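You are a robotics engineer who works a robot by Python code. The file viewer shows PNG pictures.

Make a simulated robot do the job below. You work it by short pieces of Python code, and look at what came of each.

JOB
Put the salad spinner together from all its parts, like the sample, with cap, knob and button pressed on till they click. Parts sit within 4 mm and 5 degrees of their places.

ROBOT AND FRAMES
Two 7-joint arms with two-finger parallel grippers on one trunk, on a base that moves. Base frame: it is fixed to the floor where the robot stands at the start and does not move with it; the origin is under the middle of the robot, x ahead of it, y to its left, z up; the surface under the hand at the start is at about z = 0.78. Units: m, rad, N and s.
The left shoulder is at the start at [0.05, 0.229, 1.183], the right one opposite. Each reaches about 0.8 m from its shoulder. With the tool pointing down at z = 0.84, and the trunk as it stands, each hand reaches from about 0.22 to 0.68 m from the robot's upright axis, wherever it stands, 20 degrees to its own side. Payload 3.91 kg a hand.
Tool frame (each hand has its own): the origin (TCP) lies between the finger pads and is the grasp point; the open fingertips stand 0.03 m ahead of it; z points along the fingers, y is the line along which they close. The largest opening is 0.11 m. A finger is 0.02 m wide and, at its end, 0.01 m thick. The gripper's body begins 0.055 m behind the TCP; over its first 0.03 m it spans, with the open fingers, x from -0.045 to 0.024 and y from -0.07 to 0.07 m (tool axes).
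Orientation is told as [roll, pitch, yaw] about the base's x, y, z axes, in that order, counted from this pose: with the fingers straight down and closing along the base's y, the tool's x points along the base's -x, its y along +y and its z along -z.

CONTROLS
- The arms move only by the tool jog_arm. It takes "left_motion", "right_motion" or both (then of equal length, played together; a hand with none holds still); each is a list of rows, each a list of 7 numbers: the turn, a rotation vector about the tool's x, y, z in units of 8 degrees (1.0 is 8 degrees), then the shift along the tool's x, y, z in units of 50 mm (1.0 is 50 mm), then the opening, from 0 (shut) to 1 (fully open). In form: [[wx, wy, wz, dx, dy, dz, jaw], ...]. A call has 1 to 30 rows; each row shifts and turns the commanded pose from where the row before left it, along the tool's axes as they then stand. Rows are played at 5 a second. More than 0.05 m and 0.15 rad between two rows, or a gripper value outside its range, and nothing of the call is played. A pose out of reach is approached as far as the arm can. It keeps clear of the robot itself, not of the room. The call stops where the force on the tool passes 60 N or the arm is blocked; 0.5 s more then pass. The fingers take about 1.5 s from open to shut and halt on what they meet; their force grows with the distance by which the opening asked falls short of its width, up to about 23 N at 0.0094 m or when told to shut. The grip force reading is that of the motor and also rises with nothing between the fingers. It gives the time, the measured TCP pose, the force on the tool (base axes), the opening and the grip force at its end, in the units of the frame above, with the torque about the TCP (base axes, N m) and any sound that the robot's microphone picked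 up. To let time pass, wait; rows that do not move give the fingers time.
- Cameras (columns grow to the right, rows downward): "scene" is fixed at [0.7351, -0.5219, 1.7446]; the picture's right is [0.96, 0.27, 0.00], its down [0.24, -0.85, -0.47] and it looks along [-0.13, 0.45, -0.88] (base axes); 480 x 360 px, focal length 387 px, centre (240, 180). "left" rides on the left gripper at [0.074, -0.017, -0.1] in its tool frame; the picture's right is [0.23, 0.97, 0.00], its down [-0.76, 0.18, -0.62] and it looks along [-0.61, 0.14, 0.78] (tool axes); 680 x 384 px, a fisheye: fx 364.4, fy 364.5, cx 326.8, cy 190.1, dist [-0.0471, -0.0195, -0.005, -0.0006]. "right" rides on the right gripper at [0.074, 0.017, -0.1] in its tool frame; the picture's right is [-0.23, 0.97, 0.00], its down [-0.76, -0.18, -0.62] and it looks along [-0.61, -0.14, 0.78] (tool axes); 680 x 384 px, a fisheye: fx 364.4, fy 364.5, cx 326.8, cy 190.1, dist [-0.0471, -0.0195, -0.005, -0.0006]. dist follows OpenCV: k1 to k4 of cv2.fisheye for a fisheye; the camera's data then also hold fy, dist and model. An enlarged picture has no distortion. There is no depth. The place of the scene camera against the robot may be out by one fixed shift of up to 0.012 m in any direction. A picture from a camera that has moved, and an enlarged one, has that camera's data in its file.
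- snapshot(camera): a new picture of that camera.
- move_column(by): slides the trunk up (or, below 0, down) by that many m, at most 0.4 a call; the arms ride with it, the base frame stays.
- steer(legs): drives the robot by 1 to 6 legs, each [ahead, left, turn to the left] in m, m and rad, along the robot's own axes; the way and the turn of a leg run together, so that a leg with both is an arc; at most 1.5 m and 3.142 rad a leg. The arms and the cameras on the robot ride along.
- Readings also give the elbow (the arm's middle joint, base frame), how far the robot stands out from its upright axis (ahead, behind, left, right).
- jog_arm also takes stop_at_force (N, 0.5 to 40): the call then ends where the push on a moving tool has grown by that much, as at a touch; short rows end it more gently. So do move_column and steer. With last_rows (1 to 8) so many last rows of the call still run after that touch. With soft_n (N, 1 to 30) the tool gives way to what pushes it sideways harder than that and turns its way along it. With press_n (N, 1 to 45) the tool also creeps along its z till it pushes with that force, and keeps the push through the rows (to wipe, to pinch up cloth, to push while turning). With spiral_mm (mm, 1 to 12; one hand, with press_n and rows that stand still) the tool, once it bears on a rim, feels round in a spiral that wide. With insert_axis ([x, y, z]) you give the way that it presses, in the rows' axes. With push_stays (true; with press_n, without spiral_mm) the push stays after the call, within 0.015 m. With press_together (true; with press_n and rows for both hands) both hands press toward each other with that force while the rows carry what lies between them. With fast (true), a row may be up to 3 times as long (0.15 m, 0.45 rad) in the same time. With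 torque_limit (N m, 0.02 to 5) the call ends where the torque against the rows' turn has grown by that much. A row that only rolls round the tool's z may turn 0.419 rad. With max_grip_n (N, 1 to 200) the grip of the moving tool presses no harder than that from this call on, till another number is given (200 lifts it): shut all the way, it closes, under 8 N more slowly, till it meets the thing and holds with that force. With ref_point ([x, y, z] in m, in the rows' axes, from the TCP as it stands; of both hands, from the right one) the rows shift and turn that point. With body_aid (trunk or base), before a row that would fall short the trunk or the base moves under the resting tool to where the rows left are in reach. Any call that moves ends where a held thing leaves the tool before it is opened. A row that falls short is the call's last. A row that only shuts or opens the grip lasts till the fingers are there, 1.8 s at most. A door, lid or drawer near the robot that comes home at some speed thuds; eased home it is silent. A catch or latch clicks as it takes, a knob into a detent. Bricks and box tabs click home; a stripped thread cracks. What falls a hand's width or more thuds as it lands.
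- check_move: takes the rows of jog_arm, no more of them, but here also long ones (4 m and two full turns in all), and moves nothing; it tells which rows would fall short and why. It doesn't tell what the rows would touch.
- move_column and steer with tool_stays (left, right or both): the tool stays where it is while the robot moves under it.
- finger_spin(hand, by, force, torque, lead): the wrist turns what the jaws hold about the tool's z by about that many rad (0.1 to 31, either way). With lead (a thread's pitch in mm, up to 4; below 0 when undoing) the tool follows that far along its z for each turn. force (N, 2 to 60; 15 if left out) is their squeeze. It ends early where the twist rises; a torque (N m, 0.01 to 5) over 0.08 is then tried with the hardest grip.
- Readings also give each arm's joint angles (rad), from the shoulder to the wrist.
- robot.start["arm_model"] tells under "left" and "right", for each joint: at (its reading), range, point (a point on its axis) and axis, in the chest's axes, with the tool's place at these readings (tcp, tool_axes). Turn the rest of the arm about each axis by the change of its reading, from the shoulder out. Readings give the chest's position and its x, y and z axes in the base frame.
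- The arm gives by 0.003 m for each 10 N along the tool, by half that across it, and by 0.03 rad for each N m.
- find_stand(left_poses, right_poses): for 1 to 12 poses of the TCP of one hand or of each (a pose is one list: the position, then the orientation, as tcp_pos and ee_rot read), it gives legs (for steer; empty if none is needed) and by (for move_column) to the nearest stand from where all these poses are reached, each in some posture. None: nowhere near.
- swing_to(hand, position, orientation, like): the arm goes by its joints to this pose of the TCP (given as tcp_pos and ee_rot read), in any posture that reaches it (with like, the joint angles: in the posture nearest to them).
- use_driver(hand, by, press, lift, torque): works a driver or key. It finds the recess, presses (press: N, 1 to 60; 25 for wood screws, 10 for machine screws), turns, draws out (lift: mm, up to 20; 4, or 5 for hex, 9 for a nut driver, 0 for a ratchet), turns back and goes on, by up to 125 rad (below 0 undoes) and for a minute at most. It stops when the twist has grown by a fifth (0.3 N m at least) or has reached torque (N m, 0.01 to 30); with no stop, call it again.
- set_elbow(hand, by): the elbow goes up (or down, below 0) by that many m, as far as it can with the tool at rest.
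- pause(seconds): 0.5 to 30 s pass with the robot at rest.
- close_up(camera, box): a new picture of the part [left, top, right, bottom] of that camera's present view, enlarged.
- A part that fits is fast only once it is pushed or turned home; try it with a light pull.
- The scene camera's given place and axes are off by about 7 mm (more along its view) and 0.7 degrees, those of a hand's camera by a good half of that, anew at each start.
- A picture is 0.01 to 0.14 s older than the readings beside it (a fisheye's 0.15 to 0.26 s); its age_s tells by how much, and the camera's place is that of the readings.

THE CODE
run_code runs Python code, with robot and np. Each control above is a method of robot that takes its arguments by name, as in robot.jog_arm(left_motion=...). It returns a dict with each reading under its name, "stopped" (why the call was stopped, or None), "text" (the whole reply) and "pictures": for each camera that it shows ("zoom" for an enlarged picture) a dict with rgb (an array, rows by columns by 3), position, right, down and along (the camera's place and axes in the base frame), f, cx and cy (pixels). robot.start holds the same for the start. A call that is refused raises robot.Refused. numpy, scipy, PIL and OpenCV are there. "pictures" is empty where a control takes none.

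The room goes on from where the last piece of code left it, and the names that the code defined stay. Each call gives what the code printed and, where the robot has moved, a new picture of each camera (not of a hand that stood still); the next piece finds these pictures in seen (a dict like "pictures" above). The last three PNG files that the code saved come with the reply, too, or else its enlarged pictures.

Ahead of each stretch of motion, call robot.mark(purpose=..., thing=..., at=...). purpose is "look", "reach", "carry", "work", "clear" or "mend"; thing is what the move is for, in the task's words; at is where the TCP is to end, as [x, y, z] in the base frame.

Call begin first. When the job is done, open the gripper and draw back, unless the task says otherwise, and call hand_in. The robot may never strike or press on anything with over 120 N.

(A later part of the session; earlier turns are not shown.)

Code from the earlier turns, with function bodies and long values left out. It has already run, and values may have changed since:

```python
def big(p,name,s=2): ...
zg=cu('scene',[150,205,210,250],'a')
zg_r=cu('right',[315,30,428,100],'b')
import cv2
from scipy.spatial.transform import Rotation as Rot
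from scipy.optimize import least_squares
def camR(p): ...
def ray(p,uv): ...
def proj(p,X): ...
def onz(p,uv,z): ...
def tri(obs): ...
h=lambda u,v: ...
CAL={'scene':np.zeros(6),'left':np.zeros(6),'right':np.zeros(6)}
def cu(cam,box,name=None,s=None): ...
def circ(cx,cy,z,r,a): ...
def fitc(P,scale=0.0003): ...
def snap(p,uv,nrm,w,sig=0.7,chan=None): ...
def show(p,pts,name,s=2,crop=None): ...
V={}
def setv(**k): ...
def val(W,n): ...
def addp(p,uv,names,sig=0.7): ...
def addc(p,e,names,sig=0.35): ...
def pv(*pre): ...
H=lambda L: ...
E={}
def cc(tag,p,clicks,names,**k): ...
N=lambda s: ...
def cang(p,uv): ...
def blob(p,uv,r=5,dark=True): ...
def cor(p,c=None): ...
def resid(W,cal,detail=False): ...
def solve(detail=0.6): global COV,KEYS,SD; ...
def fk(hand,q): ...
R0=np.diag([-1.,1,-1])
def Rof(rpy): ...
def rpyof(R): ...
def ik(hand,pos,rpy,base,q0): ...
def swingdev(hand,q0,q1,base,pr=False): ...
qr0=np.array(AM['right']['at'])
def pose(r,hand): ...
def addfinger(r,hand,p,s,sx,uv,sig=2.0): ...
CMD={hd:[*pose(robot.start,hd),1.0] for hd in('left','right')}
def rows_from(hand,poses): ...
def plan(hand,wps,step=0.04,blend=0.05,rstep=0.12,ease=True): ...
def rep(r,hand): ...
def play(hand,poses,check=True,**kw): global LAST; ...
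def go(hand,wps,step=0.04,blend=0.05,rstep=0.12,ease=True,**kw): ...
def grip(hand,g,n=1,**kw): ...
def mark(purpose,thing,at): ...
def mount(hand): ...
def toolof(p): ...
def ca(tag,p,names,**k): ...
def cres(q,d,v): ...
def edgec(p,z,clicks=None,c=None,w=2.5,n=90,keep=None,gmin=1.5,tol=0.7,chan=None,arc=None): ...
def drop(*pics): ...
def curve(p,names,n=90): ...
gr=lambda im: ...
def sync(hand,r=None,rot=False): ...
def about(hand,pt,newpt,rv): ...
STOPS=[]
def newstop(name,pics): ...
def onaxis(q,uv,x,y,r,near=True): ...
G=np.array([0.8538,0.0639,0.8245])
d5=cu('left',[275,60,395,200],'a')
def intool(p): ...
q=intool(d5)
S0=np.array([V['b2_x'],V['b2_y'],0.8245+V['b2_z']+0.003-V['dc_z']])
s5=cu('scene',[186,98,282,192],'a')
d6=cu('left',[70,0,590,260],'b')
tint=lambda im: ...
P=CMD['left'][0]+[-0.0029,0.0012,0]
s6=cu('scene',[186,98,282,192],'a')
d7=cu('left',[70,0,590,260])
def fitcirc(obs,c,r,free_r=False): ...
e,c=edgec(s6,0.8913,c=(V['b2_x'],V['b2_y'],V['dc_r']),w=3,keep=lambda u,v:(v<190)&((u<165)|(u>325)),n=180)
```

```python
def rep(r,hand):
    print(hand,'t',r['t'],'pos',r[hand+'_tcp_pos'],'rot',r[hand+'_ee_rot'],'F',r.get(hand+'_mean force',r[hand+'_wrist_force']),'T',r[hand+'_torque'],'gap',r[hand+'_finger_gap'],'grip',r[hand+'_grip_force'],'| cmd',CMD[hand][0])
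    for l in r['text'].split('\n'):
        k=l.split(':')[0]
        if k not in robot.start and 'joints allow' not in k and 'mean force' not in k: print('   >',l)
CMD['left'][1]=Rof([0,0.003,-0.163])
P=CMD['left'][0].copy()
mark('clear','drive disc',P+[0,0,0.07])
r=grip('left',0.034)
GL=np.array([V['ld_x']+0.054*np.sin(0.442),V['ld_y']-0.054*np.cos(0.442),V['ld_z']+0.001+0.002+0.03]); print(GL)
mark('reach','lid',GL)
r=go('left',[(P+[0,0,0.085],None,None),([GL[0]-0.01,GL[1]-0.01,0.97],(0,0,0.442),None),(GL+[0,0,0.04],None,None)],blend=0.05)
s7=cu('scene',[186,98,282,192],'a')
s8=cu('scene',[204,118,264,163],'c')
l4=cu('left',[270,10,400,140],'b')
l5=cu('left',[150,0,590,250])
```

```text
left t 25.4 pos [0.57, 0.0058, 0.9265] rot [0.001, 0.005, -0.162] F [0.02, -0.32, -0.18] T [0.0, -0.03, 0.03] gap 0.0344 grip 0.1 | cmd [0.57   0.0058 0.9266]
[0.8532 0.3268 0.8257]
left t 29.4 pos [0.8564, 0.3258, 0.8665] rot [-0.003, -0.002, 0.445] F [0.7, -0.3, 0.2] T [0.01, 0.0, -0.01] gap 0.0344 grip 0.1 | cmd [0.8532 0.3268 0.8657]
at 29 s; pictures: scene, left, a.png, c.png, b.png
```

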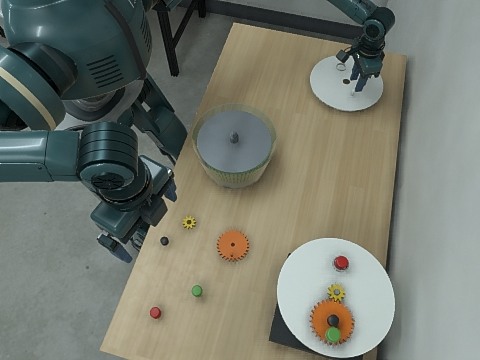

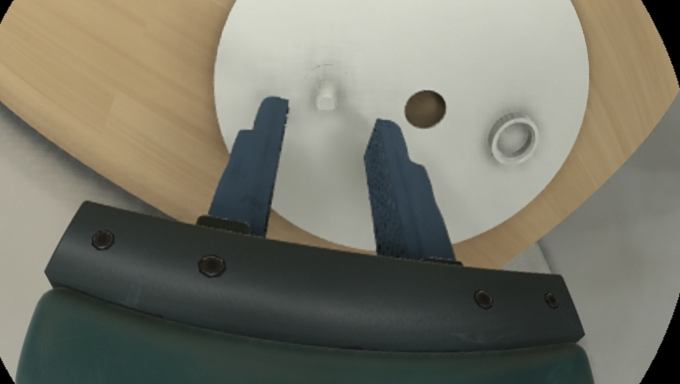

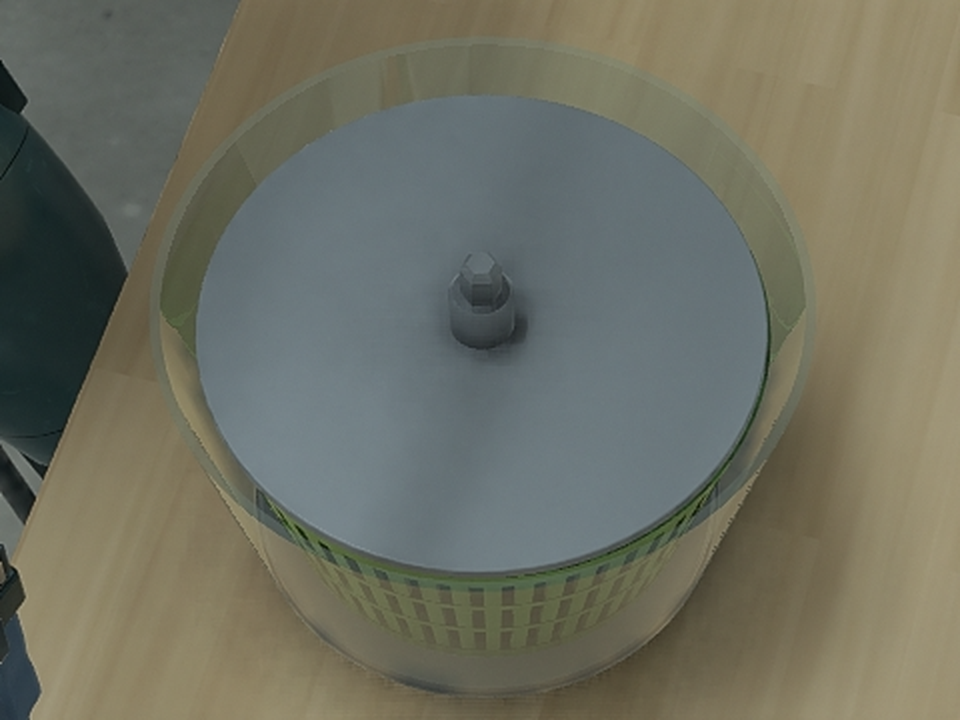

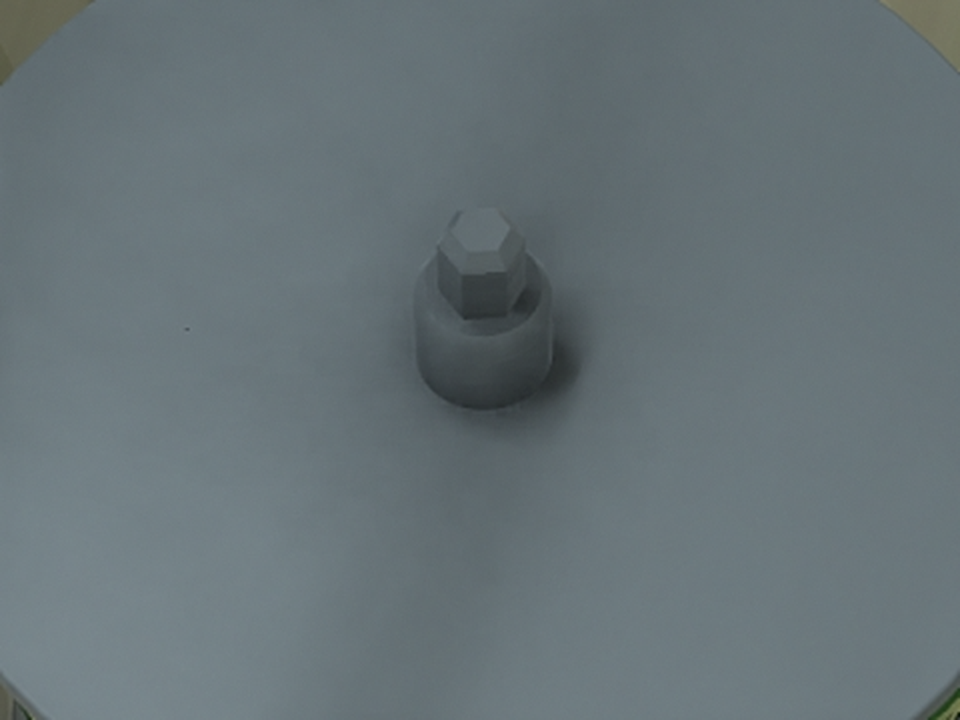

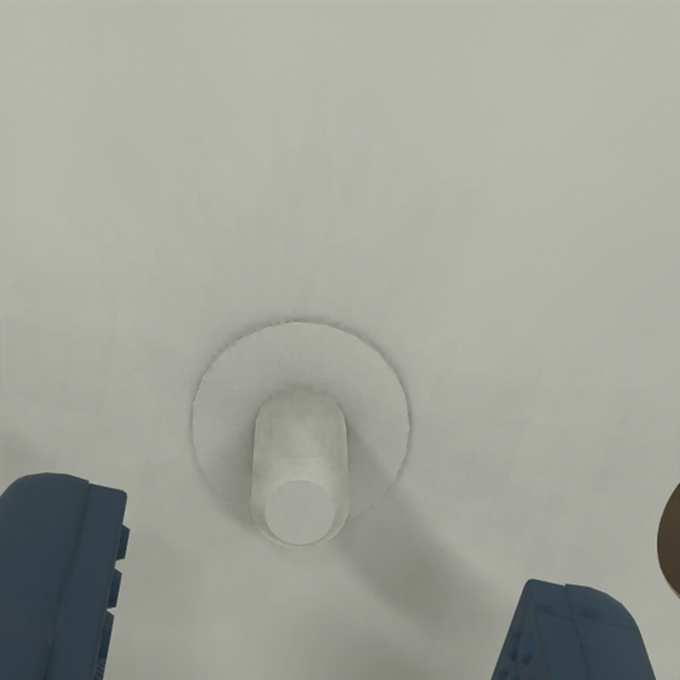

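```python
e,c=edgec(s7,0.8913,c=(V['b2_x'],V['b2_y'],V['dc_r']),w=3,keep=lambda u,v:(v<185),n=180); print('disc',c,len(e))
print(fitcirc([(cor(s7),e)],np.r_[c[:2],0.8913],V['dc_r']))
for z in (0.8913,0.8923,0.893): print(z,fitc(onz(cor(s7),e,z))[0],onz(cor(s8),h(481,230),z+V['hx_z']-V['dc_z']))
newstop('L6',[l4,l5])
ca('l5',l5,('ld_x','ld_y','ld_z','ld_r'),w=6)
ca('l5h',l5,('ld_x','ld_y','ld_z','ld_rh'),w=6,arc=(130,330))
addp(l4,(299,512.5),N('lp'),1)
solve(2.5); pv('ld','lp','rg'); print({s:np.round([V[f'n{s}_{i}']*1000 for i in range(6)],1).tolist() for s in STOPS[-1:]})
q=intool(l5); c,_=fitcirc([(q,E['l5'])],np.array([0,0.054,-0.073]),V['ld_r']); print('lid in tool',c,_)
q=intool(l4); print('post top',onz(q,(299,512.5),c[2]+V['lp_z']-V['ld_z']))
print('washer',fitc(onz(q,[(194,425),(300,322),(409,428),(222,358),(383,358),(215,490)],c[2]+0.001),1)[0])
print('post base r',fitc(onz(q,[(255,430),(301,387),(346,430)],c[2]+0.001),1)[0],'top r',fitc(onz(q,[(265,512),(299,480),(333,513),(299,545)],c[2]+0.02),1)[0])
print(toolof(l4)[0])
```

```text
disc [0.5712 0.006  0.0958] 98
(array([0.5715, 0.0049, 0.8931, 0.0956]), np.float64(0.2593568996753431))
0.8913 [0.5712 0.006  0.0958] [0.5711 0.0065 0.9254]
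0.8923 [0.5714 0.0054 0.0957] [0.5713 0.0058 0.9264]
0.893 [0.5715 0.0049 0.0956] [0.5714 0.0053 0.9271]
l5 81 [0.8308 0.3758 0.1156]
l5h 90 [0.8309 0.3757 0.012 ]
p left L4 ['lp_x', 'lp_y', 'lp_z'] 2 rms px 3.58
p right R1 ['dc_x', 'dc_y', 'hx_z'] 2 rms px 4.16
scene [-1.9  0.8  2.3 -0.2 15.1 12.7  5.5] +- [0.8 0.7 0.7 0.9 0.9 3.  2.8]
left [-5.3 -0.  -2.2 -1.3  0.  -0.7  0.2] +- [0.9 0.9 0.7 0.2 0.4 0.8 0.4]
right [ 1.9  2.6  2.2  1.5  1.7 -4.6 -0.1] +- [1.5 1.4 0.9 0.2 0.4 0.8 0.5]
chi2 355.7971916996587 it 1
{'ld_x': (0.8302, 0.5), 'ld_y': (0.3746, 0.4), 'ld_z': (0.7937, 0.9), 'ld_r': (0.1136, 0.1), 'ld_rh': (0.0118, 0.0), 'lp_x': (0.8536, 0.6), 'lp_y': (0.3252, 0.5), 'lp_z': (0.8154, 1.1), 'rg_x': (0.8048, 0.5), 'rg_y': (0.4283, 0.8), 'rg_z': (0.801, 1.1), 'rg_r': (0.0164, 0.0)}
{'L6': [-0.2, -1.0, 0.1, 0.7, -1.1, 1.1]}
lid in tool [-0.0013  0.0539 -0.0722  0.1136] 0.1689297083147071
post top [-0.0013 -0.001  -0.0505]
washer [-0.0012 -0.0007  0.0119]
post base r [-0.0012 -0.0008  0.005 ] top r [-0.0005 -0.0008  0.0035]
[0.8549 0.3263 0.8676]
at 29 s; pictures: none, as the robot has not moved
```

```python
def Rz(a): return Rot.from_euler('z',a).as_matrix()
GL=CMD['left'][0]+Rz(0.442)@[-0.0008,-0.0010,-0.0388]
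mark('reach','lid',GL)
r=go('left',[(GL,None,0.024)],step=0.02)
r=grip('left',0)
l6=cu('left',[130,0,660,250],'a')
l7=cu('left',[275,60,395,180],'b')
```

```text
left t 30.6 pos [0.8568, 0.3253, 0.8282] rot [-0.003, -0.002, 0.445] F [0.1, 0.5, -0.5] T [-0.03, 0.01, 0.03] gap 0.0251 grip 0.1 | cmd [0.8529 0.3256 0.8269]
left t 31.6 pos [0.8568, 0.3253, 0.8282] rot [-0.003, -0.002, 0.445] F [-0.08, -0.17, 0.06] T [-0.01, 0.01, 0.02] gap 0.0094 grip 23.5 | cmd [0.8529 0.3256 0.8269]
at 32 s; pictures: scene, left, a.png, b.png
```

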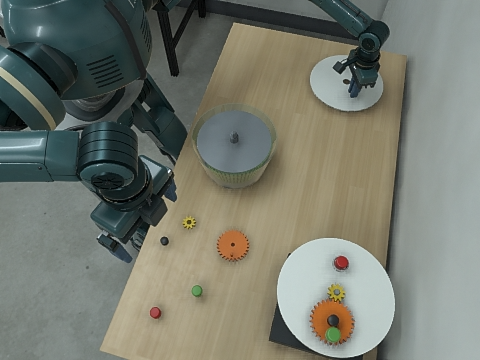

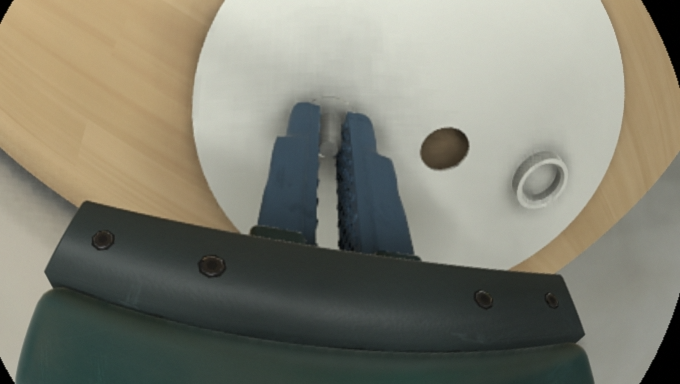

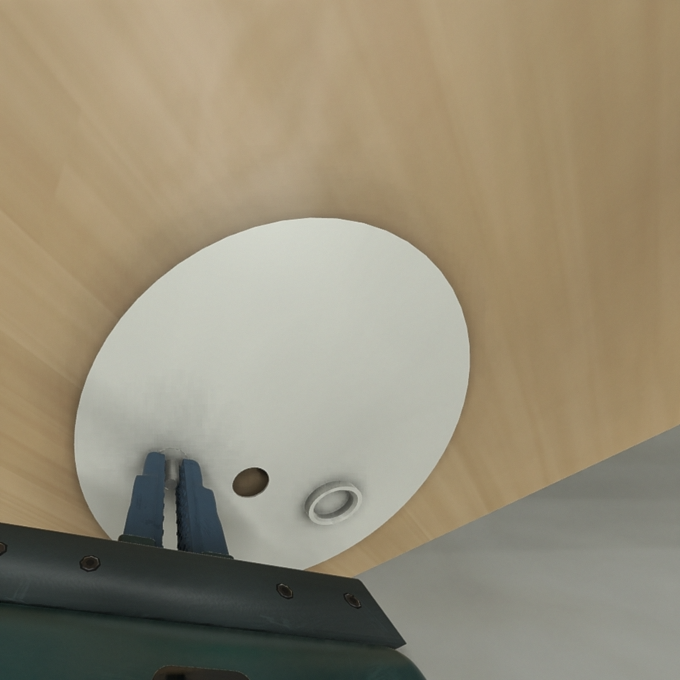

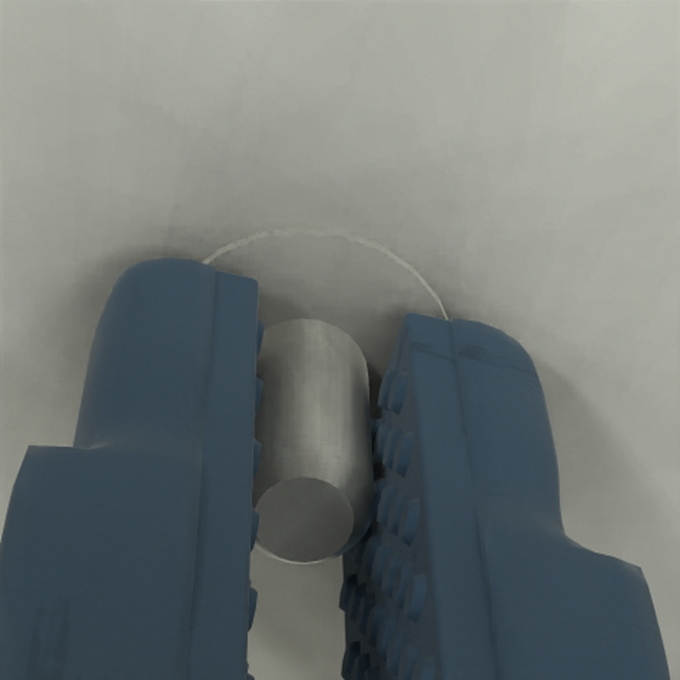

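```python
def edgeq(q,z,c,**k):
    """edge fit for a camera dict that is already corrected"""
    return edgec(dict(q,cam='none',stop=None),z,c=c,**k)
CAL['none']=np.zeros(7)
def tiltcam(q,c,rv):
    Q=Rot.from_rotvec(rv).as_matrix(); o=dict(q); o['position']=(q['position']-c)@Q
    for k in('right','down','along'): o[k]=q[k]@Q
    return o
def fitbody(obs,c):
    """obs: (cam, edge points, dz, r); returns centre and tilt"""
    c=np.array(c)
    f=lambda x:np.concatenate([cres(tiltcam(q,c+x[:3]*1e-3,[x[3]*1e-2,x[4]*1e-2,0]),e,(0,0,dz,r)) for q,e,dz,r in obs])
    s=least_squares(f,np.zeros(5),loss='soft_l1',f_scale=0.4); return c+s.x[:3]*1e-3,s.x[3:]*1e-2,np.sqrt((s.fun**2).mean())
def lid_in_tool(p,z=-0.0335):
    q=intool(p); e,c=edgeq(q,z,(0,0.054,V['ld_r']),w=7); e2,c2=edgeq(q,z,(0,0.054,V['ld_rh']),w=7,arc=(140,320))
    return fitbody([(q,e,0,V['ld_r']),(q,e2,0,V['ld_rh'])],[0,0.054,z])
print('before',lid_in_tool(l6))
SL=np.array([V['bw_x'],V['bw_y']-0.054,0.943])
mark('carry','lid',SL)
r=go('left',[(GL+[0,0,0.19],None,None),([SL[0],SL[1],1.025],(0,0,0),None),([SL[0],SL[1],0.98],None,None)],blend=0.07,step=0.035)
l8=cu('left',[130,0,640,250],'a')
l9=cu('left',[390,60,510,190],'b')
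s9=cu('scene',[180,76,290,192],'c')
print('after',lid_in_tool(l8))
```

```text
before (array([-0.0003,  0.0546, -0.0338]), array([0.0019, 0.0007]), np.float64(0.1001828731412515))
left t 36.2 pos [0.5707, -0.0486, 0.98] rot [0.0, -0.003, -0.004] F [0.6, -0.2, -1.1] T [-0.11, 0.02, 0.0] gap 0.0094 grip 22.9 | cmd [ 0.572  -0.0482  0.98  ]
after (array([-0.0001,  0.0545, -0.0348]), array([-0.0112,  0.0021]), np.float64(0.2725213627335404))
at 36 s; pictures: scene, left, a.png, b.png, c.png
```

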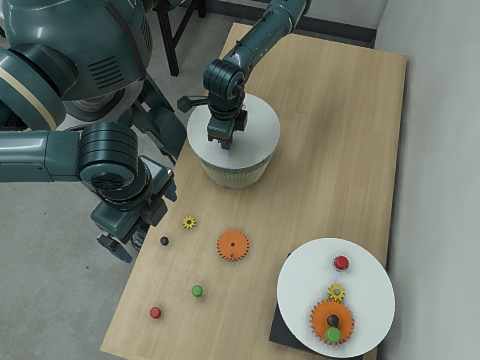

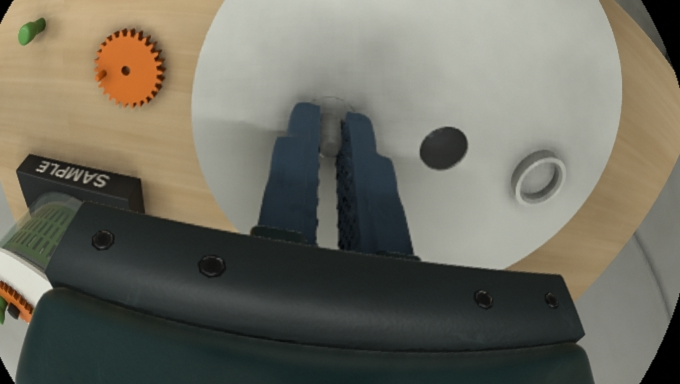

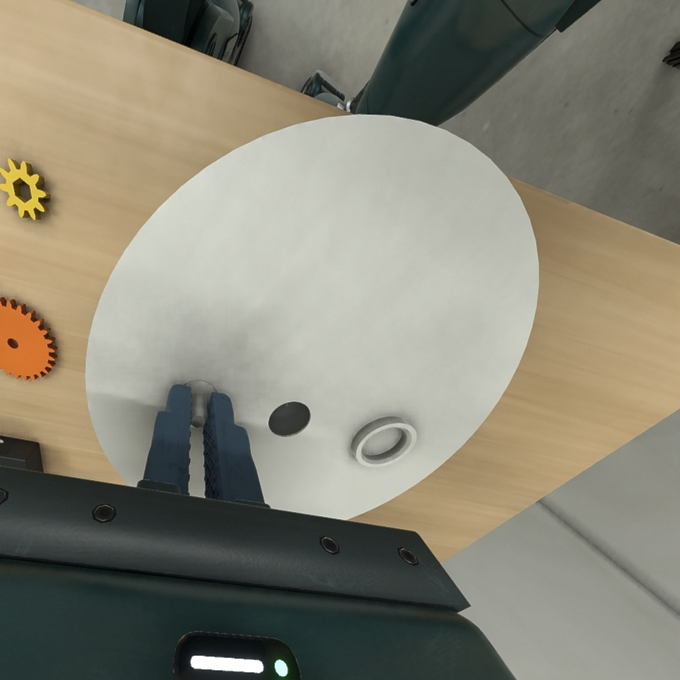

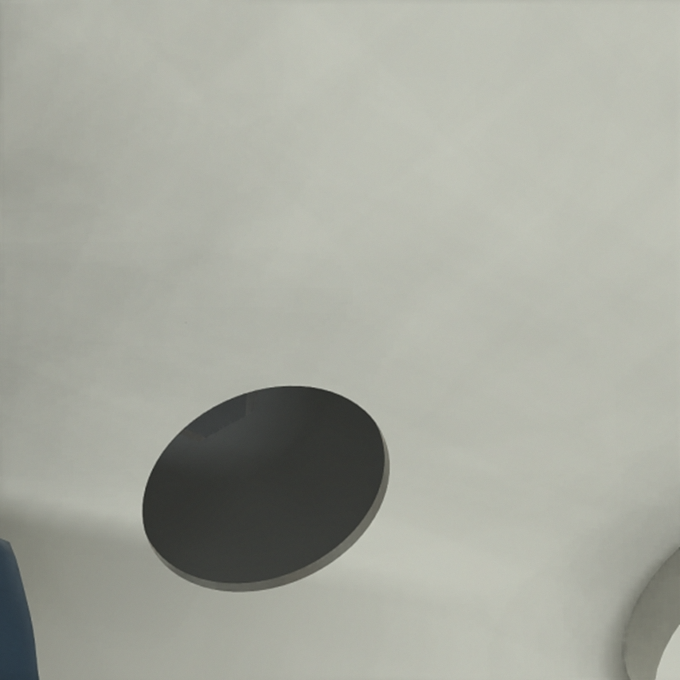

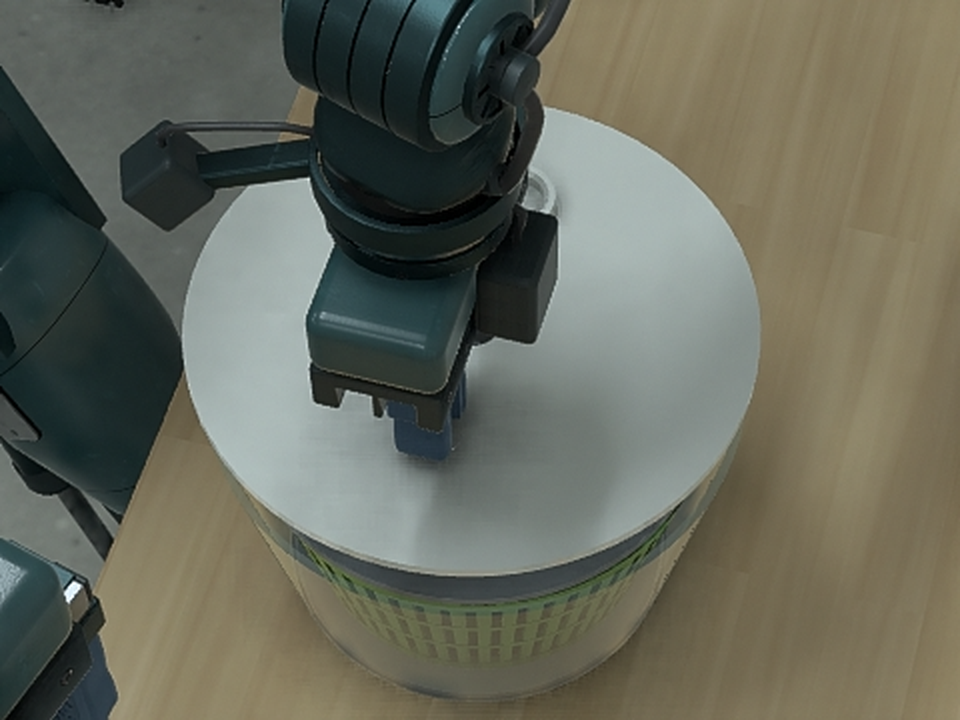

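```python
newstop('L7',[l8,l9])
lg=cu('left',[0,0,200,130]); newstop('L7',[lg])
addp(l8,(12.5,343.5),N('g'),1); addp(l8,(23,191),N('pi'),1)
solve(5)
P,R=toolof(l8); print(P,rpyof(R))
e,c=edgec(s9,0.9455,c=(0.5715,0.006,V['ld_r']),w=4,keep=lambda u,v:(v<200)&((u<110)|(u>290)),n=180); print('scene',c,len(e))
q=cor(l8); e2,c2=edgec(l8,0.9455,c=(0.5715,0.006,V['ld_r']),w=8); print('left',c2)
print(fitbody([(cor(s9),e,0,V['ld_r']),(q,e2,0,V['ld_r'])],[0.5715,0.006,0.9455]))
print(fitbody([(cor(s9),e,0,V['ld_r'])],[0.5715,0.006,0.9455]))
hz=0.8925+V['hx_z']-V['dc_z']
hexw=onz(cor(s8),H([(461,210),(499,209),(510,229),(499,250),(466,251),(451,231)]),hz); print(hexw,hexw.mean(0),np.degrees(np.arctan2(*(hexw-hexw.mean(0))[:,1::-1].T)))
print('hex corners seen through hole',onz(cor(l9),[(247,415),(205,437)],hz), 'in tool',onz(intool(l9),[(247,415),(205,437)],hz-0.9803))
print(V['bw_x'],V['bw_y'],V['bw_zr'])
```

```text
scene [-1.9  0.8  2.5 -0.4 15.  12.7  5.6] +- [0.8 0.7 0.7 0.9 0.9 3.  2.8]
left [-5.6 -0.1 -2.4 -1.3  0.  -0.7  0.2] +- [0.9 0.9 0.7 0.2 0.4 0.8 0.4]
right [ 1.8  2.6  2.2  1.5  1.7 -4.7 -0.1] +- [1.5 1.4 0.9 0.2 0.4 0.8 0.5]
chi2 365.5481884450175 it 1
[ 0.5699 -0.0497  0.9804] [ 0.0007 -0.002  -0.004 ]
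scene [0.571  0.005  0.1139] 66
left [0.5706 0.0042 0.1134]
(array([0.5709, 0.0047, 0.9464]), array([-0.0132, -0.0048]), np.float64(0.4982486772768115))
(array([0.5712, 0.0043, 0.9471]), array([-0.0058, -0.0001]), np.float64(0.13872809929272))
[[0.5675 0.0085 0.9265]
 [0.5731 0.0102 0.9265]
 [0.5758 0.0071 0.9265]
 [0.5752 0.0028 0.9265]
 [0.5703 0.0012 0.9265]
 [0.5671 0.0042 0.9265]] [0.5715 0.0057 0.9265] [ 145.4324   70.5711   17.9344  -37.5459 -104.5753 -162.0248]
hex corners seen through hole [[0.5723 0.0087 0.9265]
 [0.5759 0.0054 0.9265]] in tool [[ 0.0011  0.0583 -0.0538]
 [ 0.0047  0.055  -0.0538]]
0.571872275581027 0.0058177181048667615 0.9051012228441656
at 36 s; pictures: 106_zoom.png
```

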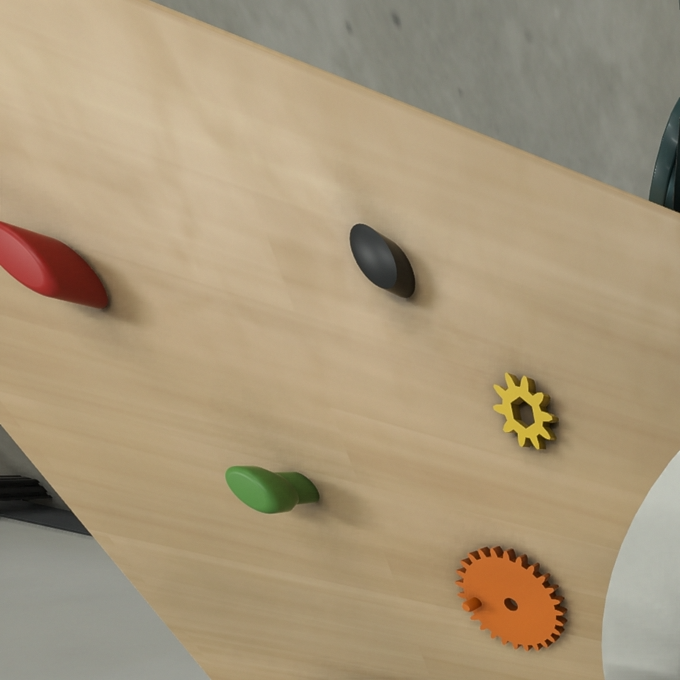

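```python
c0=CMD['left'][0]+[0,0.0545,-0.0348]
P1,e1=about('left',c0,c0+[0.0007,0.0005,-0.015],[0.009,0,0])
mark('carry','lid',P1+[0,0,-0.022])
r=go('left',[(P1,e1,None),(P1+[0,0,-0.0245],None,None)],step=0.004,blend=0.003,stop_at_force=3.5)
la=cu('left',[390,80,510,200],'a')
sa=cu('scene',[180,76,290,192],'b')
lb=cu('left',[130,0,640,250])
print(toolof(la)[0]); print(lid_in_tool(lb))
e,c=edgec(sa,0.9095,c=(0.5715,0.006,V['ld_r']),w=4,keep=lambda u,v:(v<210)&((u<110)|(u>290)),n=180); print('scene',c,len(e))
print(fitbody([(cor(sa),e,0,V['ld_r'])],[0.5715,0.006,0.91]))
```

```text
left t 39.2 pos [0.5735, -0.0477, 0.9442] rot [0.003, 0.001, -0.003] F [-1.2, -0.1, -2.0] T [-0.11, -0.05, -0.02] gap 0.0093 grip 22.9 | cmd [ 0.5735 -0.0477  0.9442]
   > stopped in row 12 (left hand): the force on the tool changed by as much as was asked; the commanded pose now lies on the row's line, as far along as the tool got
[ 0.5725 -0.0487  0.9446]
(array([-0.0005,  0.0546, -0.0345]), array([-0.0069, -0.0011]), np.float64(0.21464624586840741))
scene [0.5729 0.0067 0.1139] 54
(array([0.5732, 0.0055, 0.9116]), array([-0.0031, -0.003 ]), np.float64(0.08794126289989392))
at 39 s; pictures: scene, left, a.png, b.png
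```

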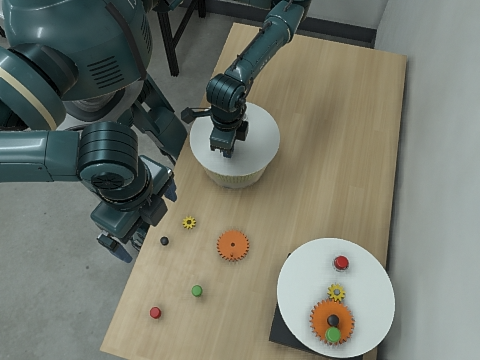

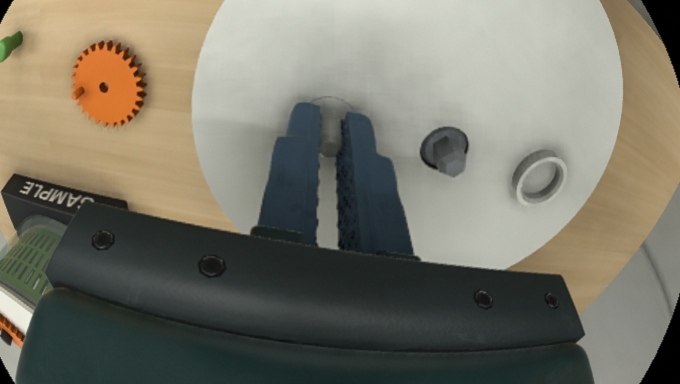

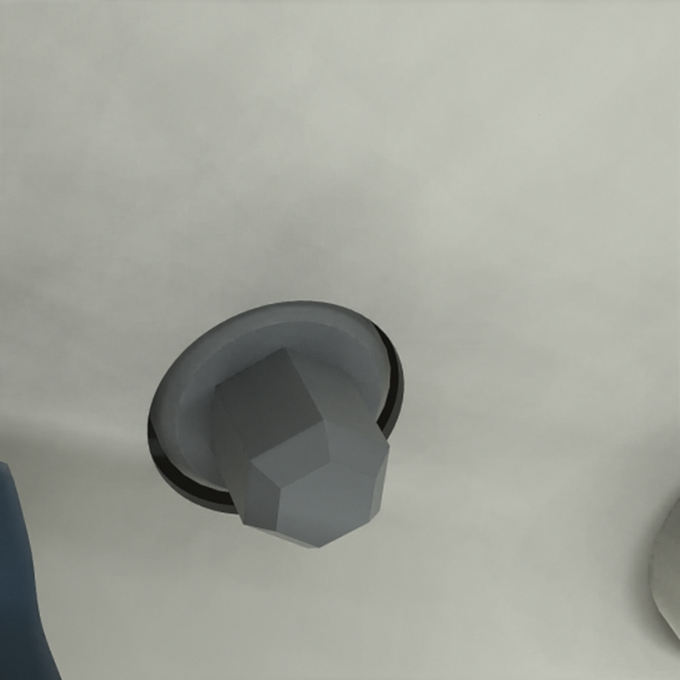

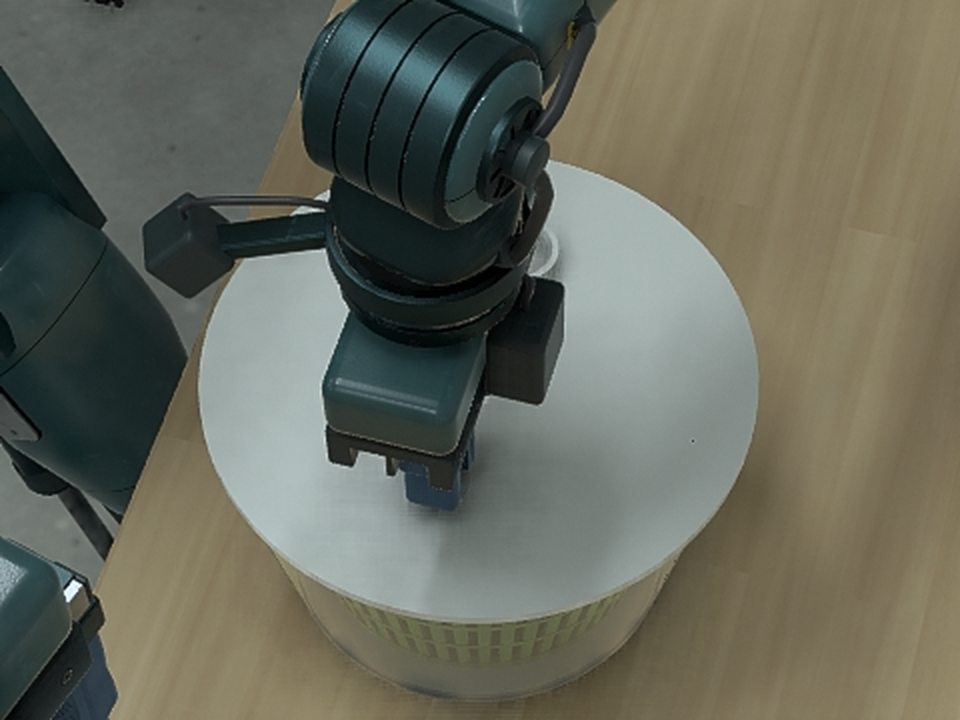

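```python
CMD['left'][1]=Rof([0.006,0,-0.002])
P=CMD['left'][0].copy(); PK=np.array([0.565,0.245,1.0])
mark('clear','lid',PK)
r=grip('left',0.026)
r=go('left',[(P+[0,0,0.07],None,None),(PK,(-0.45,0,-0.4),0.05)],blend=0.035)
sb=cu('scene',[180,86,290,192],'a')
def boxat(cam,X,hw):
    p=robot.snapshot(camera=cam)['pictures'][cam]; p['cam']=cam; u,v=proj(cor(p),X)[0]; Hh,W=p['rgb'].shape[:2]
    hv=hw*0.75 if cam=='scene' else hw
    return [max(0,u-hw),max(0,v-hv),min(W,u+hw),min(Hh,v+hv)]
def look(cam,X,hw,name=None,s=None): return cu(cam,boxat(cam,X,hw),name,s)
lc=look('left',[0.572,0.006,0.915],57,'b')
```

```text
left t 39.7 pos [0.5749, -0.0466, 0.944] rot [0.003, 0.001, -0.003] F [-0.01, -0.08, -0.46] T [0.0, 0.02, -0.02] gap 0.0263 grip 0.2 | cmd [ 0.5735 -0.0477  0.9442]
left t 42.3 pos [0.5645, 0.2463, 1.0019] rot [-0.448, -0.002, -0.396] F [-0.6, 0.5, 0.0] T [0.0, -0.01, -0.01] gap 0.0502 grip 0.1 | cmd [0.565 0.245 1.   ]
at 42 s; pictures: scene, left, a.png, b.png
```

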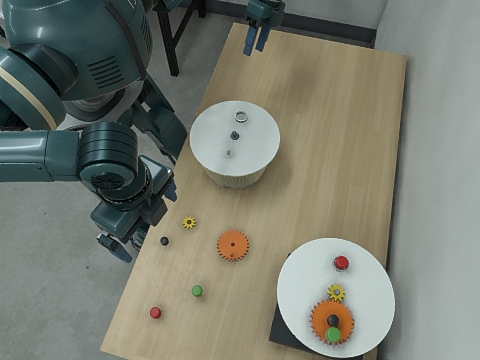

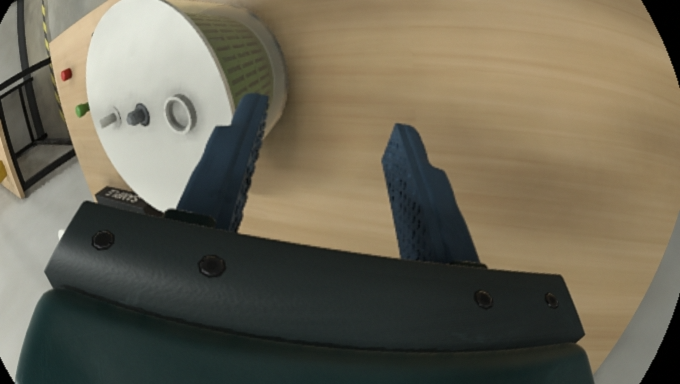

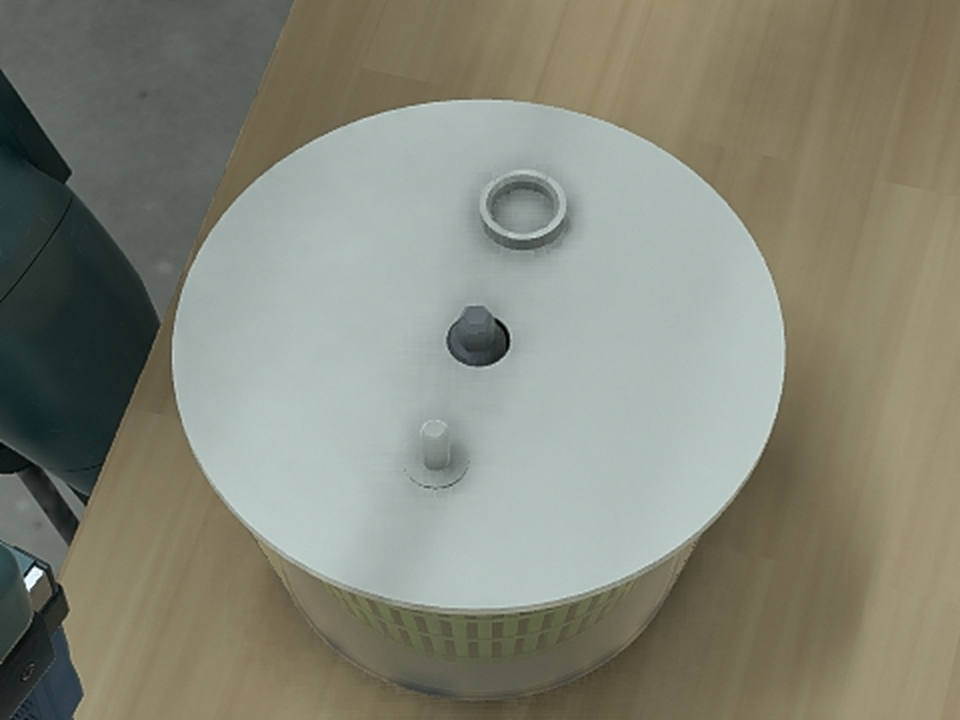

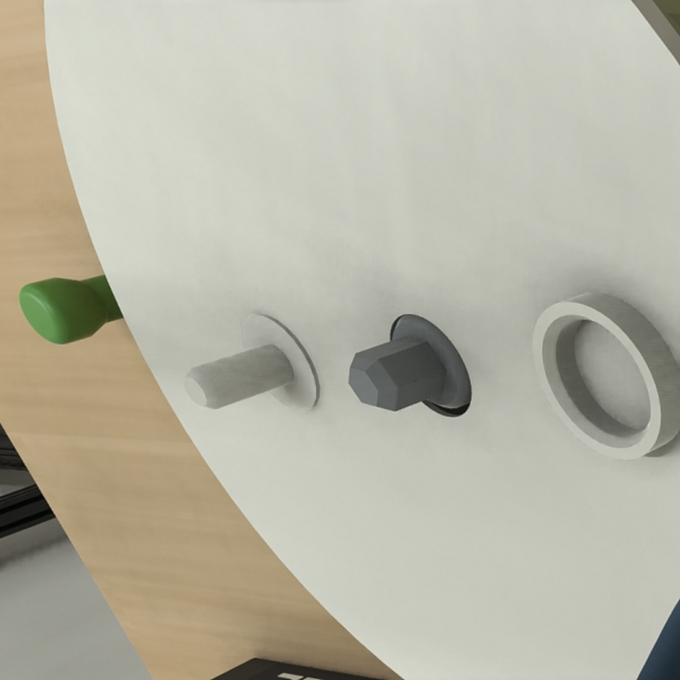

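```python
ld_=cu('left',[70,0,300,215],'a')
newstop('L8',[lc,ld_])
setv(L_x=0.573,L_y=0.006,L_z=0.9105,H_x=0.5718,H_y=0.006,H_z=0.9265,P_x=0.573,P_y=-0.048,P_z=0.932)
ca('Ls',sb,('L_x','L_y','L_z','ld_r'),w=3,keep=lambda u,v:v<190,n=120)
ca('Ll',ld_,('L_x','L_y','L_z','ld_r'),w=6,arc=(190,380))
addp(lc,(360,378),N('H'),1); addp(sb,h(476.5,314),N('H'),0.7); addp(lc,(195.5,391),N('P'),1); addp(sb,h(434.5,428),N('P'),0.7)
addp(lc,(39,313),N('kn'),1.5)
solve(5); pv('L_','H_','P_','bw_x','bw_y','bw_zr','kn')
print(fitbody([(cor(sb),E['Ls'],0,V['ld_r']),(cor(ld_),E['Ll'],0,V['ld_r'])],[0.573,0.006,0.91]))
def phase(P,n,c=None):
    c=P.mean(0) if c is None else c; d=P[:,:2]-c[:2]; z=np.exp(1j*n*np.arctan2(d[:,1],d[:,0])).mean()
    return np.degrees(np.angle(z))/n,abs(z),np.hypot(*d.T).mean(),c
q=cor(zg)
print('pinion hex',phase(onz(q,H([(611,236),(655,241),(669,281),(638,315),(594,309),(582,270)]),V['pi_z']),6))
print('pinion teeth',phase(onz(q,H([(649,177),(706,205),(734,260),(719,322),(667,364),(601,374),(544,345),(517,290),(534,228),(584,185)]),V['pi_z']),10))
q=cor(zg_r)
print('pinion hex',phase(onz(q,H([(918,798),(975,810),(987,866),(942,909),(885,898),(874,842)]),V['pi_z']),6))
print('pinion teeth',phase(onz(q,H([(945,711),(1027,739),(1072,808),(1060,893),(999,965),(915,992),(836,966),(791,899),(800,814),(860,742)]),V['pi_z']),10))
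```

```text
Ls 66 [0.5731 0.0058 0.1138]
Ll 39 [0.57   0.014  0.1182]
scene [-2.2  1.1  2.5  0.8 16.1 17.3  1.6] +- [0.8 0.7 0.6 0.9 0.9 2.9 2.8]
left [-5.6 -0.7 -3.6 -1.1 -0.6  2.8  0.3] +- [0.8 0.8 0.7 0.1 0.4 0.7 0.4]
right [ 2.4  2.8  2.2  1.5  1.3 -1.3 -0.1] +- [1.5 1.4 0.9 0.2 0.4 0.8 0.5]
chi2 871.7054292902036 it 2
{'bw_x': (0.5733, 0.4), 'bw_y': (0.0063, 0.2), 'bw_zr': (0.9023, 0.8), 'kn_x': (0.5881, 0.6), 'kn_y': (-0.3663, 0.5), 'kn_z': (0.8143, 1.1), 'L_x': (0.5743, 0.4), 'L_y': (0.0073, 0.4), 'L_z': (0.9067, 0.8), 'H_x': (0.5721, 0.5), 'H_y': (0.0077, 0.6), 'H_z': (0.922, 0.8), 'P_x': (0.5743, 0.5), 'P_y': (-0.0468, 0.6), 'P_z': (0.9274, 0.9)}
(array([0.575 , 0.0042, 0.9077]), array([0.0242, 0.0007]), np.float64(0.8491846397042689))
pinion hex (np.float64(7.40296513821152), np.float64(0.9964284685434129), np.float64(0.007285144357483211), array([ 0.5104, -0.2035,  0.7873]))
pinion teeth (np.float64(-11.976260062939774), np.float64(0.9995370544078165), np.float64(0.017329756392424994), array([ 0.5105, -0.2033,  0.7873]))
pinion hex (np.float64(5.491741270302229), np.float64(0.9995834651354997), np.float64(0.0072823150286902665), array([ 0.5105, -0.2035,  0.7873]))
pinion teeth (np.float64(-12.004546925076856), np.float64(0.9976296674203378), np.float64(0.01733486518147439), array([ 0.5105, -0.2035,  0.7873]))
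at 42 s; pictures: a.png
```

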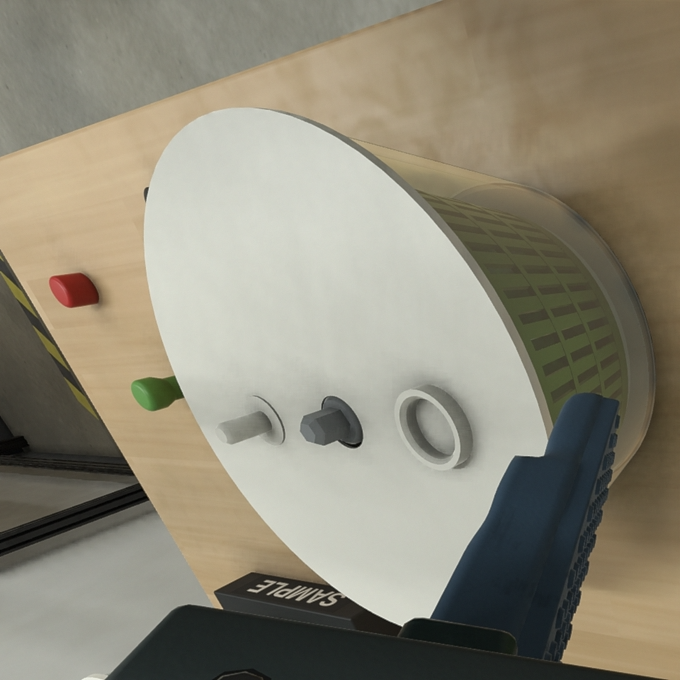

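```python
drop(ld_); solve(50)
cc('Ll',ld_,[(145,230),(237,108),(440,227),(540,400),(250,480),(380,613)],('L_x','L_y','L_z','ld_r'),w=2.5,keep=lambda u,v:~((u>400)&(v>430)))
solve(3); pv('L_','H_','P_','bw_x','bw_y','bw_zr','kn','pi','tz')
print(fitbody([(cor(sb),E['Ls'],0,V['ld_r']),(cor(ld_),E['Ll'],0,V['ld_r'])],[0.573,0.006,0.91]))
print({s:np.round([V[f'n{s}_{i}']*1000 for i in range(6)],1).tolist() for s in STOPS[-1:]})
q=cor(la); print('shaft hex',phase(onz(q,[(281,486),(330,462),(375,474),(369,521),(318,548),(276,531)],0.926),6))
base=(0.2254,0.0234,-0.2634,1.1822)
for yaw in (-0.52,-0.84):
  for qs in ([1.5,0.7,-1.7,2,-1.7,1.4,-1.5],):
    q,e,el=ik('right',(.505,-.205,.90),(0,0,yaw),base,np.array(qs)); print(q.round(2),e,el,swingdev('right',qr0,q,base))
    for pos in [(.509,-.204,.812),(.572,.006,.945),(.572,.006,1.0),(.466,-.267,.812),(.572,.066,.95)]:
        q,e,el=ik('right',pos,(0,0,yaw),base,q); print('  ',pos,q.round(2),round(e,3),el.round(2))
```

```text
scene [-1.9  0.9  2.6 -0.7 14.8 12.8  5.4] +- [0.8 0.7 0.6 0.9 0.9 3.  2.8]
left [-6.2  0.4 -2.7 -1.3  0.  -1.   0.2] +- [0.9 0.8 0.7 0.1 0.4 0.8 0.4]
right [ 1.7  2.6  2.3  1.5  1.8 -4.9 -0.1] +- [1.5 1.4 0.9 0.2 0.4 0.8 0.5]
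chi2 387.40182403289293 it 2
Ll 23 [0.5716 0.0204 0.1117]
p left L4 ['lp_x', 'lp_y', 'lp_z'] 2 rms px 3.63
p right R1 ['dc_x', 'dc_y', 'hx_z'] 2 rms px 4.17
scene [-1.7  1.4  2.6 -0.4 16.1 17.1  2.6] +- [0.8 0.7 0.6 0.8 0.9 2.9 2.8]
left [-6.5  1.1 -2.3 -1.5 -0.5  0.8  0.3] +- [0.8 0.8 0.7 0.1 0.4 0.7 0.4]
right [ 1.8  2.8  2.4  1.5  1.3 -3.1 -0. ] +- [1.5 1.4 0.9 0.2 0.4 0.8 0.5]
chi2 448.0056901989194 it 2
{'bw_x': (0.5725, 0.4), 'bw_y': (0.0058, 0.2), 'bw_zr': (0.9035, 0.8), 'pi_x': (0.5096, 0.5), 'pi_y': (-0.2035, 0.3), 'pi_z': (0.7885, 0.9), 'kn_x': (0.5873, 0.6), 'kn_y': (-0.3661, 0.5), 'kn_z': (0.8131, 0.9), 'tz': (0.7787, 1.0), 'L_x': (0.5726, 0.4), 'L_y': (0.0103, 0.4), 'L_z': (0.9035, 0.7), 'H_x': (0.5711, 0.5), 'H_y': (0.0074, 0.6), 'H_z': (0.9229, 0.8), 'P_x': (0.573, 0.5), 'P_y': (-0.0472, 0.6), 'P_z': (0.9283, 0.8)}
(array([0.5726, 0.0103, 0.9037]), array([-0.0044,  0.0023]), np.float64(0.40204692756746))
{'L8': [-5.5, 5.4, 0.1, -1.1, 0.0, 0.3]}
shaft hex (np.float64(20.736051349790355), np.float64(0.9802199642771823), np.float64(0.0046457957005293), array([0.5716, 0.0054, 0.926 ]))
[ 1.44  0.8  -1.78  2.23 -1.83  1.39 -1.43] 4.290172728177274e-05 [ 0.3792 -0.4717  1.149 ] (np.float64(0.17152818223607116), np.float64(0.9000002858361391))
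   (0.509, -0.204, 0.812) [ 1.28  0.74 -1.88  2.07 -2.03  1.25 -1.44] 0.0 [ 0.39 -0.46  1.11]
   (0.572, 0.006, 0.945) [ 1.46  0.06 -1.62  1.75 -1.69  1.53 -1.18] 0.0 [ 0.51 -0.29  1.15]
   (0.572, 0.006, 1.0) [ 1.55  0.06 -1.53  1.76 -1.58  1.62 -1.18] 0.0 [ 0.51 -0.29  1.18]
   (0.466, -0.267, 0.812) [ 1.27  1.   -1.92  2.19 -2.09  1.2  -1.57] 0.0 [ 0.32 -0.5   1.12]
   (0.572, 0.066, 0.95) [ 1.45 -0.13 -1.6   1.6  -1.69  1.56 -1.15] 0.0 [ 0.52 -0.23  1.15]
[ 1.42  0.8  -1.76  2.23 -1.83  1.41 -1.11] 7.72061651536613e-05 [ 0.3778 -0.472   1.1445] (np.float64(0.17234494663459785), np.float64(0.9000002657569384))
   (0.509, -0.204, 0.812) [ 1.26  0.74 -1.86  2.07 -2.04  1.26 -1.13] 0.0 [ 0.38 -0.46  1.1 ]
   (0.572, 0.006, 0.945) [ 1.45  0.06 -1.61  1.75 -1.7   1.55 -0.86] 0.0 [ 0.51 -0.29  1.14]
   (0.572, 0.006, 1.0) [ 1.53  0.05 -1.51  1.76 -1.6   1.63 -0.86] 0.0 [ 0.51 -0.29  1.17]
   (0.466, -0.267, 0.812) [ 1.25  1.01 -1.9   2.19 -2.09  1.21 -1.25] 0.0 [ 0.31 -0.5   1.12]
   (0.572, 0.066, 0.95) [ 1.44 -0.13 -1.59  1.6  -1.7   1.57 -0.83] 0.0 [ 0.52 -0.23  1.14]
at 42 s; pictures: none, as the robot has not moved
```

```python
def ell(p,clicks,w=3,n=90,keep=None,chan=None,gmin=1.5,tol=0.8):
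    e=np.array(clicks,np.float32)
    for it,ww in enumerate((w,w,min(w,2),min(w,1.5))):
        (u,v),(A,B),an=cv2.fitEllipseDirect(e.astype(np.float32)); an=np.radians(an); a=np.linspace(0,2*np.pi,n,endpoint=False)
        Q=np.array([[np.cos(an),-np.sin(an)],[np.sin(an),np.cos(an)]])
        uv=np.c_[A/2*np.cos(a),B/2*np.sin(a)]@Q.T+[u,v]; nr=np.c_[np.cos(a)/A,np.sin(a)/B]@Q.T; nr/=np.linalg.norm(nr,axis=1)[:,None]
        e,ok,g=snap(p,uv,nr,ww,chan=chan); ok&=g>gmin
        if keep: ok&=keep(e[:,0],e[:,1])
        if it==3: ok&=np.linalg.norm(e-uv,axis=1)<tol
        e=e[ok]
    return e
drop(ld_); solve(50)
e=ell(ld_,[(145,230),(237,108),(440,227),(540,400),(250,480),(380,613),(170,140),(182,370)],w=6,keep=lambda u,v:~((u>400)&(v>430)))
E['Ll']=e; print(len(e))
show(ld_,[e,curve(ld_,('L_x','L_y','L_z','ld_r'))],'a',1)
print(fitbody([(cor(ld_),e,0,V['ld_r'])],[0.573,0.006,0.91]))
print(fitbody([(cor(sb),E['Ls'],0,V['ld_r'])],[0.573,0.006,0.91]))
addc(ld_,e,('L_x','L_y','L_z','ld_r')); solve(5); pv('L_','H_','P_','bw_x','bw_y','bw_zr','kn','pi','tz')
print({s:np.round([V[f'n{s}_{i}']*1000 for i in range(6)],1).tolist() for s in STOPS[-1:]})
```

```text
scene [-1.9  0.9  2.6 -0.7 14.8 12.8  5.4] +- [0.8 0.7 0.6 0.9 0.9 3.  2.8]
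left [-6.2  0.4 -2.7 -1.3  0.  -1.   0.2] +- [0.9 0.8 0.7 0.1 0.4 0.8 0.4]
right [ 1.7  2.6  2.3  1.5  1.8 -4.9 -0.1] +- [1.5 1.4 0.9 0.2 0.4 0.8 0.5]
chi2 387.39897399731603 it 1
66
(array([0.5724, 0.0139, 0.9117]), array([-0.0042,  0.0048]), np.float64(0.0983673345561303))
(array([0.5732, 0.005 , 0.9119]), array([ 0.0003, -0.0004]), np.float64(0.08448729619224417))
scene [-1.8  0.9  2.4  0.4 16.3 16.7  2.7] +- [0.8 0.7 0.6 0.8 0.9 2.9 2.8]
left [-6.1  1.4 -2.4 -1.5 -0.5  1.5  0.4] +- [0.8 0.8 0.7 0.1 0.4 0.7 0.4]
right [ 2.   3.   2.3  1.4  1.3 -2.4 -0. ] +- [1.5 1.4 0.9 0.2 0.4 0.8 0.5]
chi2 471.06960159105626 it 2
{'bw_x': (0.5728, 0.4), 'bw_y': (0.006, 0.2), 'bw_zr': (0.9029, 0.8), 'pi_x': (0.5099, 0.5), 'pi_y': (-0.2036, 0.3), 'pi_z': (0.7877, 0.9), 'kn_x': (0.5881, 0.6), 'kn_y': (-0.3662, 0.5), 'kn_z': (0.811, 0.9), 'tz': (0.7781, 1.0), 'L_x': (0.5734, 0.4), 'L_y': (0.0083, 0.4), 'L_z': (0.9055, 0.7), 'H_x': (0.5717, 0.5), 'H_y': (0.008, 0.6), 'H_z': (0.9217, 0.8), 'P_x': (0.5737, 0.5), 'P_y': (-0.0465, 0.6), 'P_z': (0.9269, 0.8)}
{'L8': [-4.4, 7.3, -0.0, -1.5, 0.2, 1.7]}
at 42 s; pictures: a.png
```

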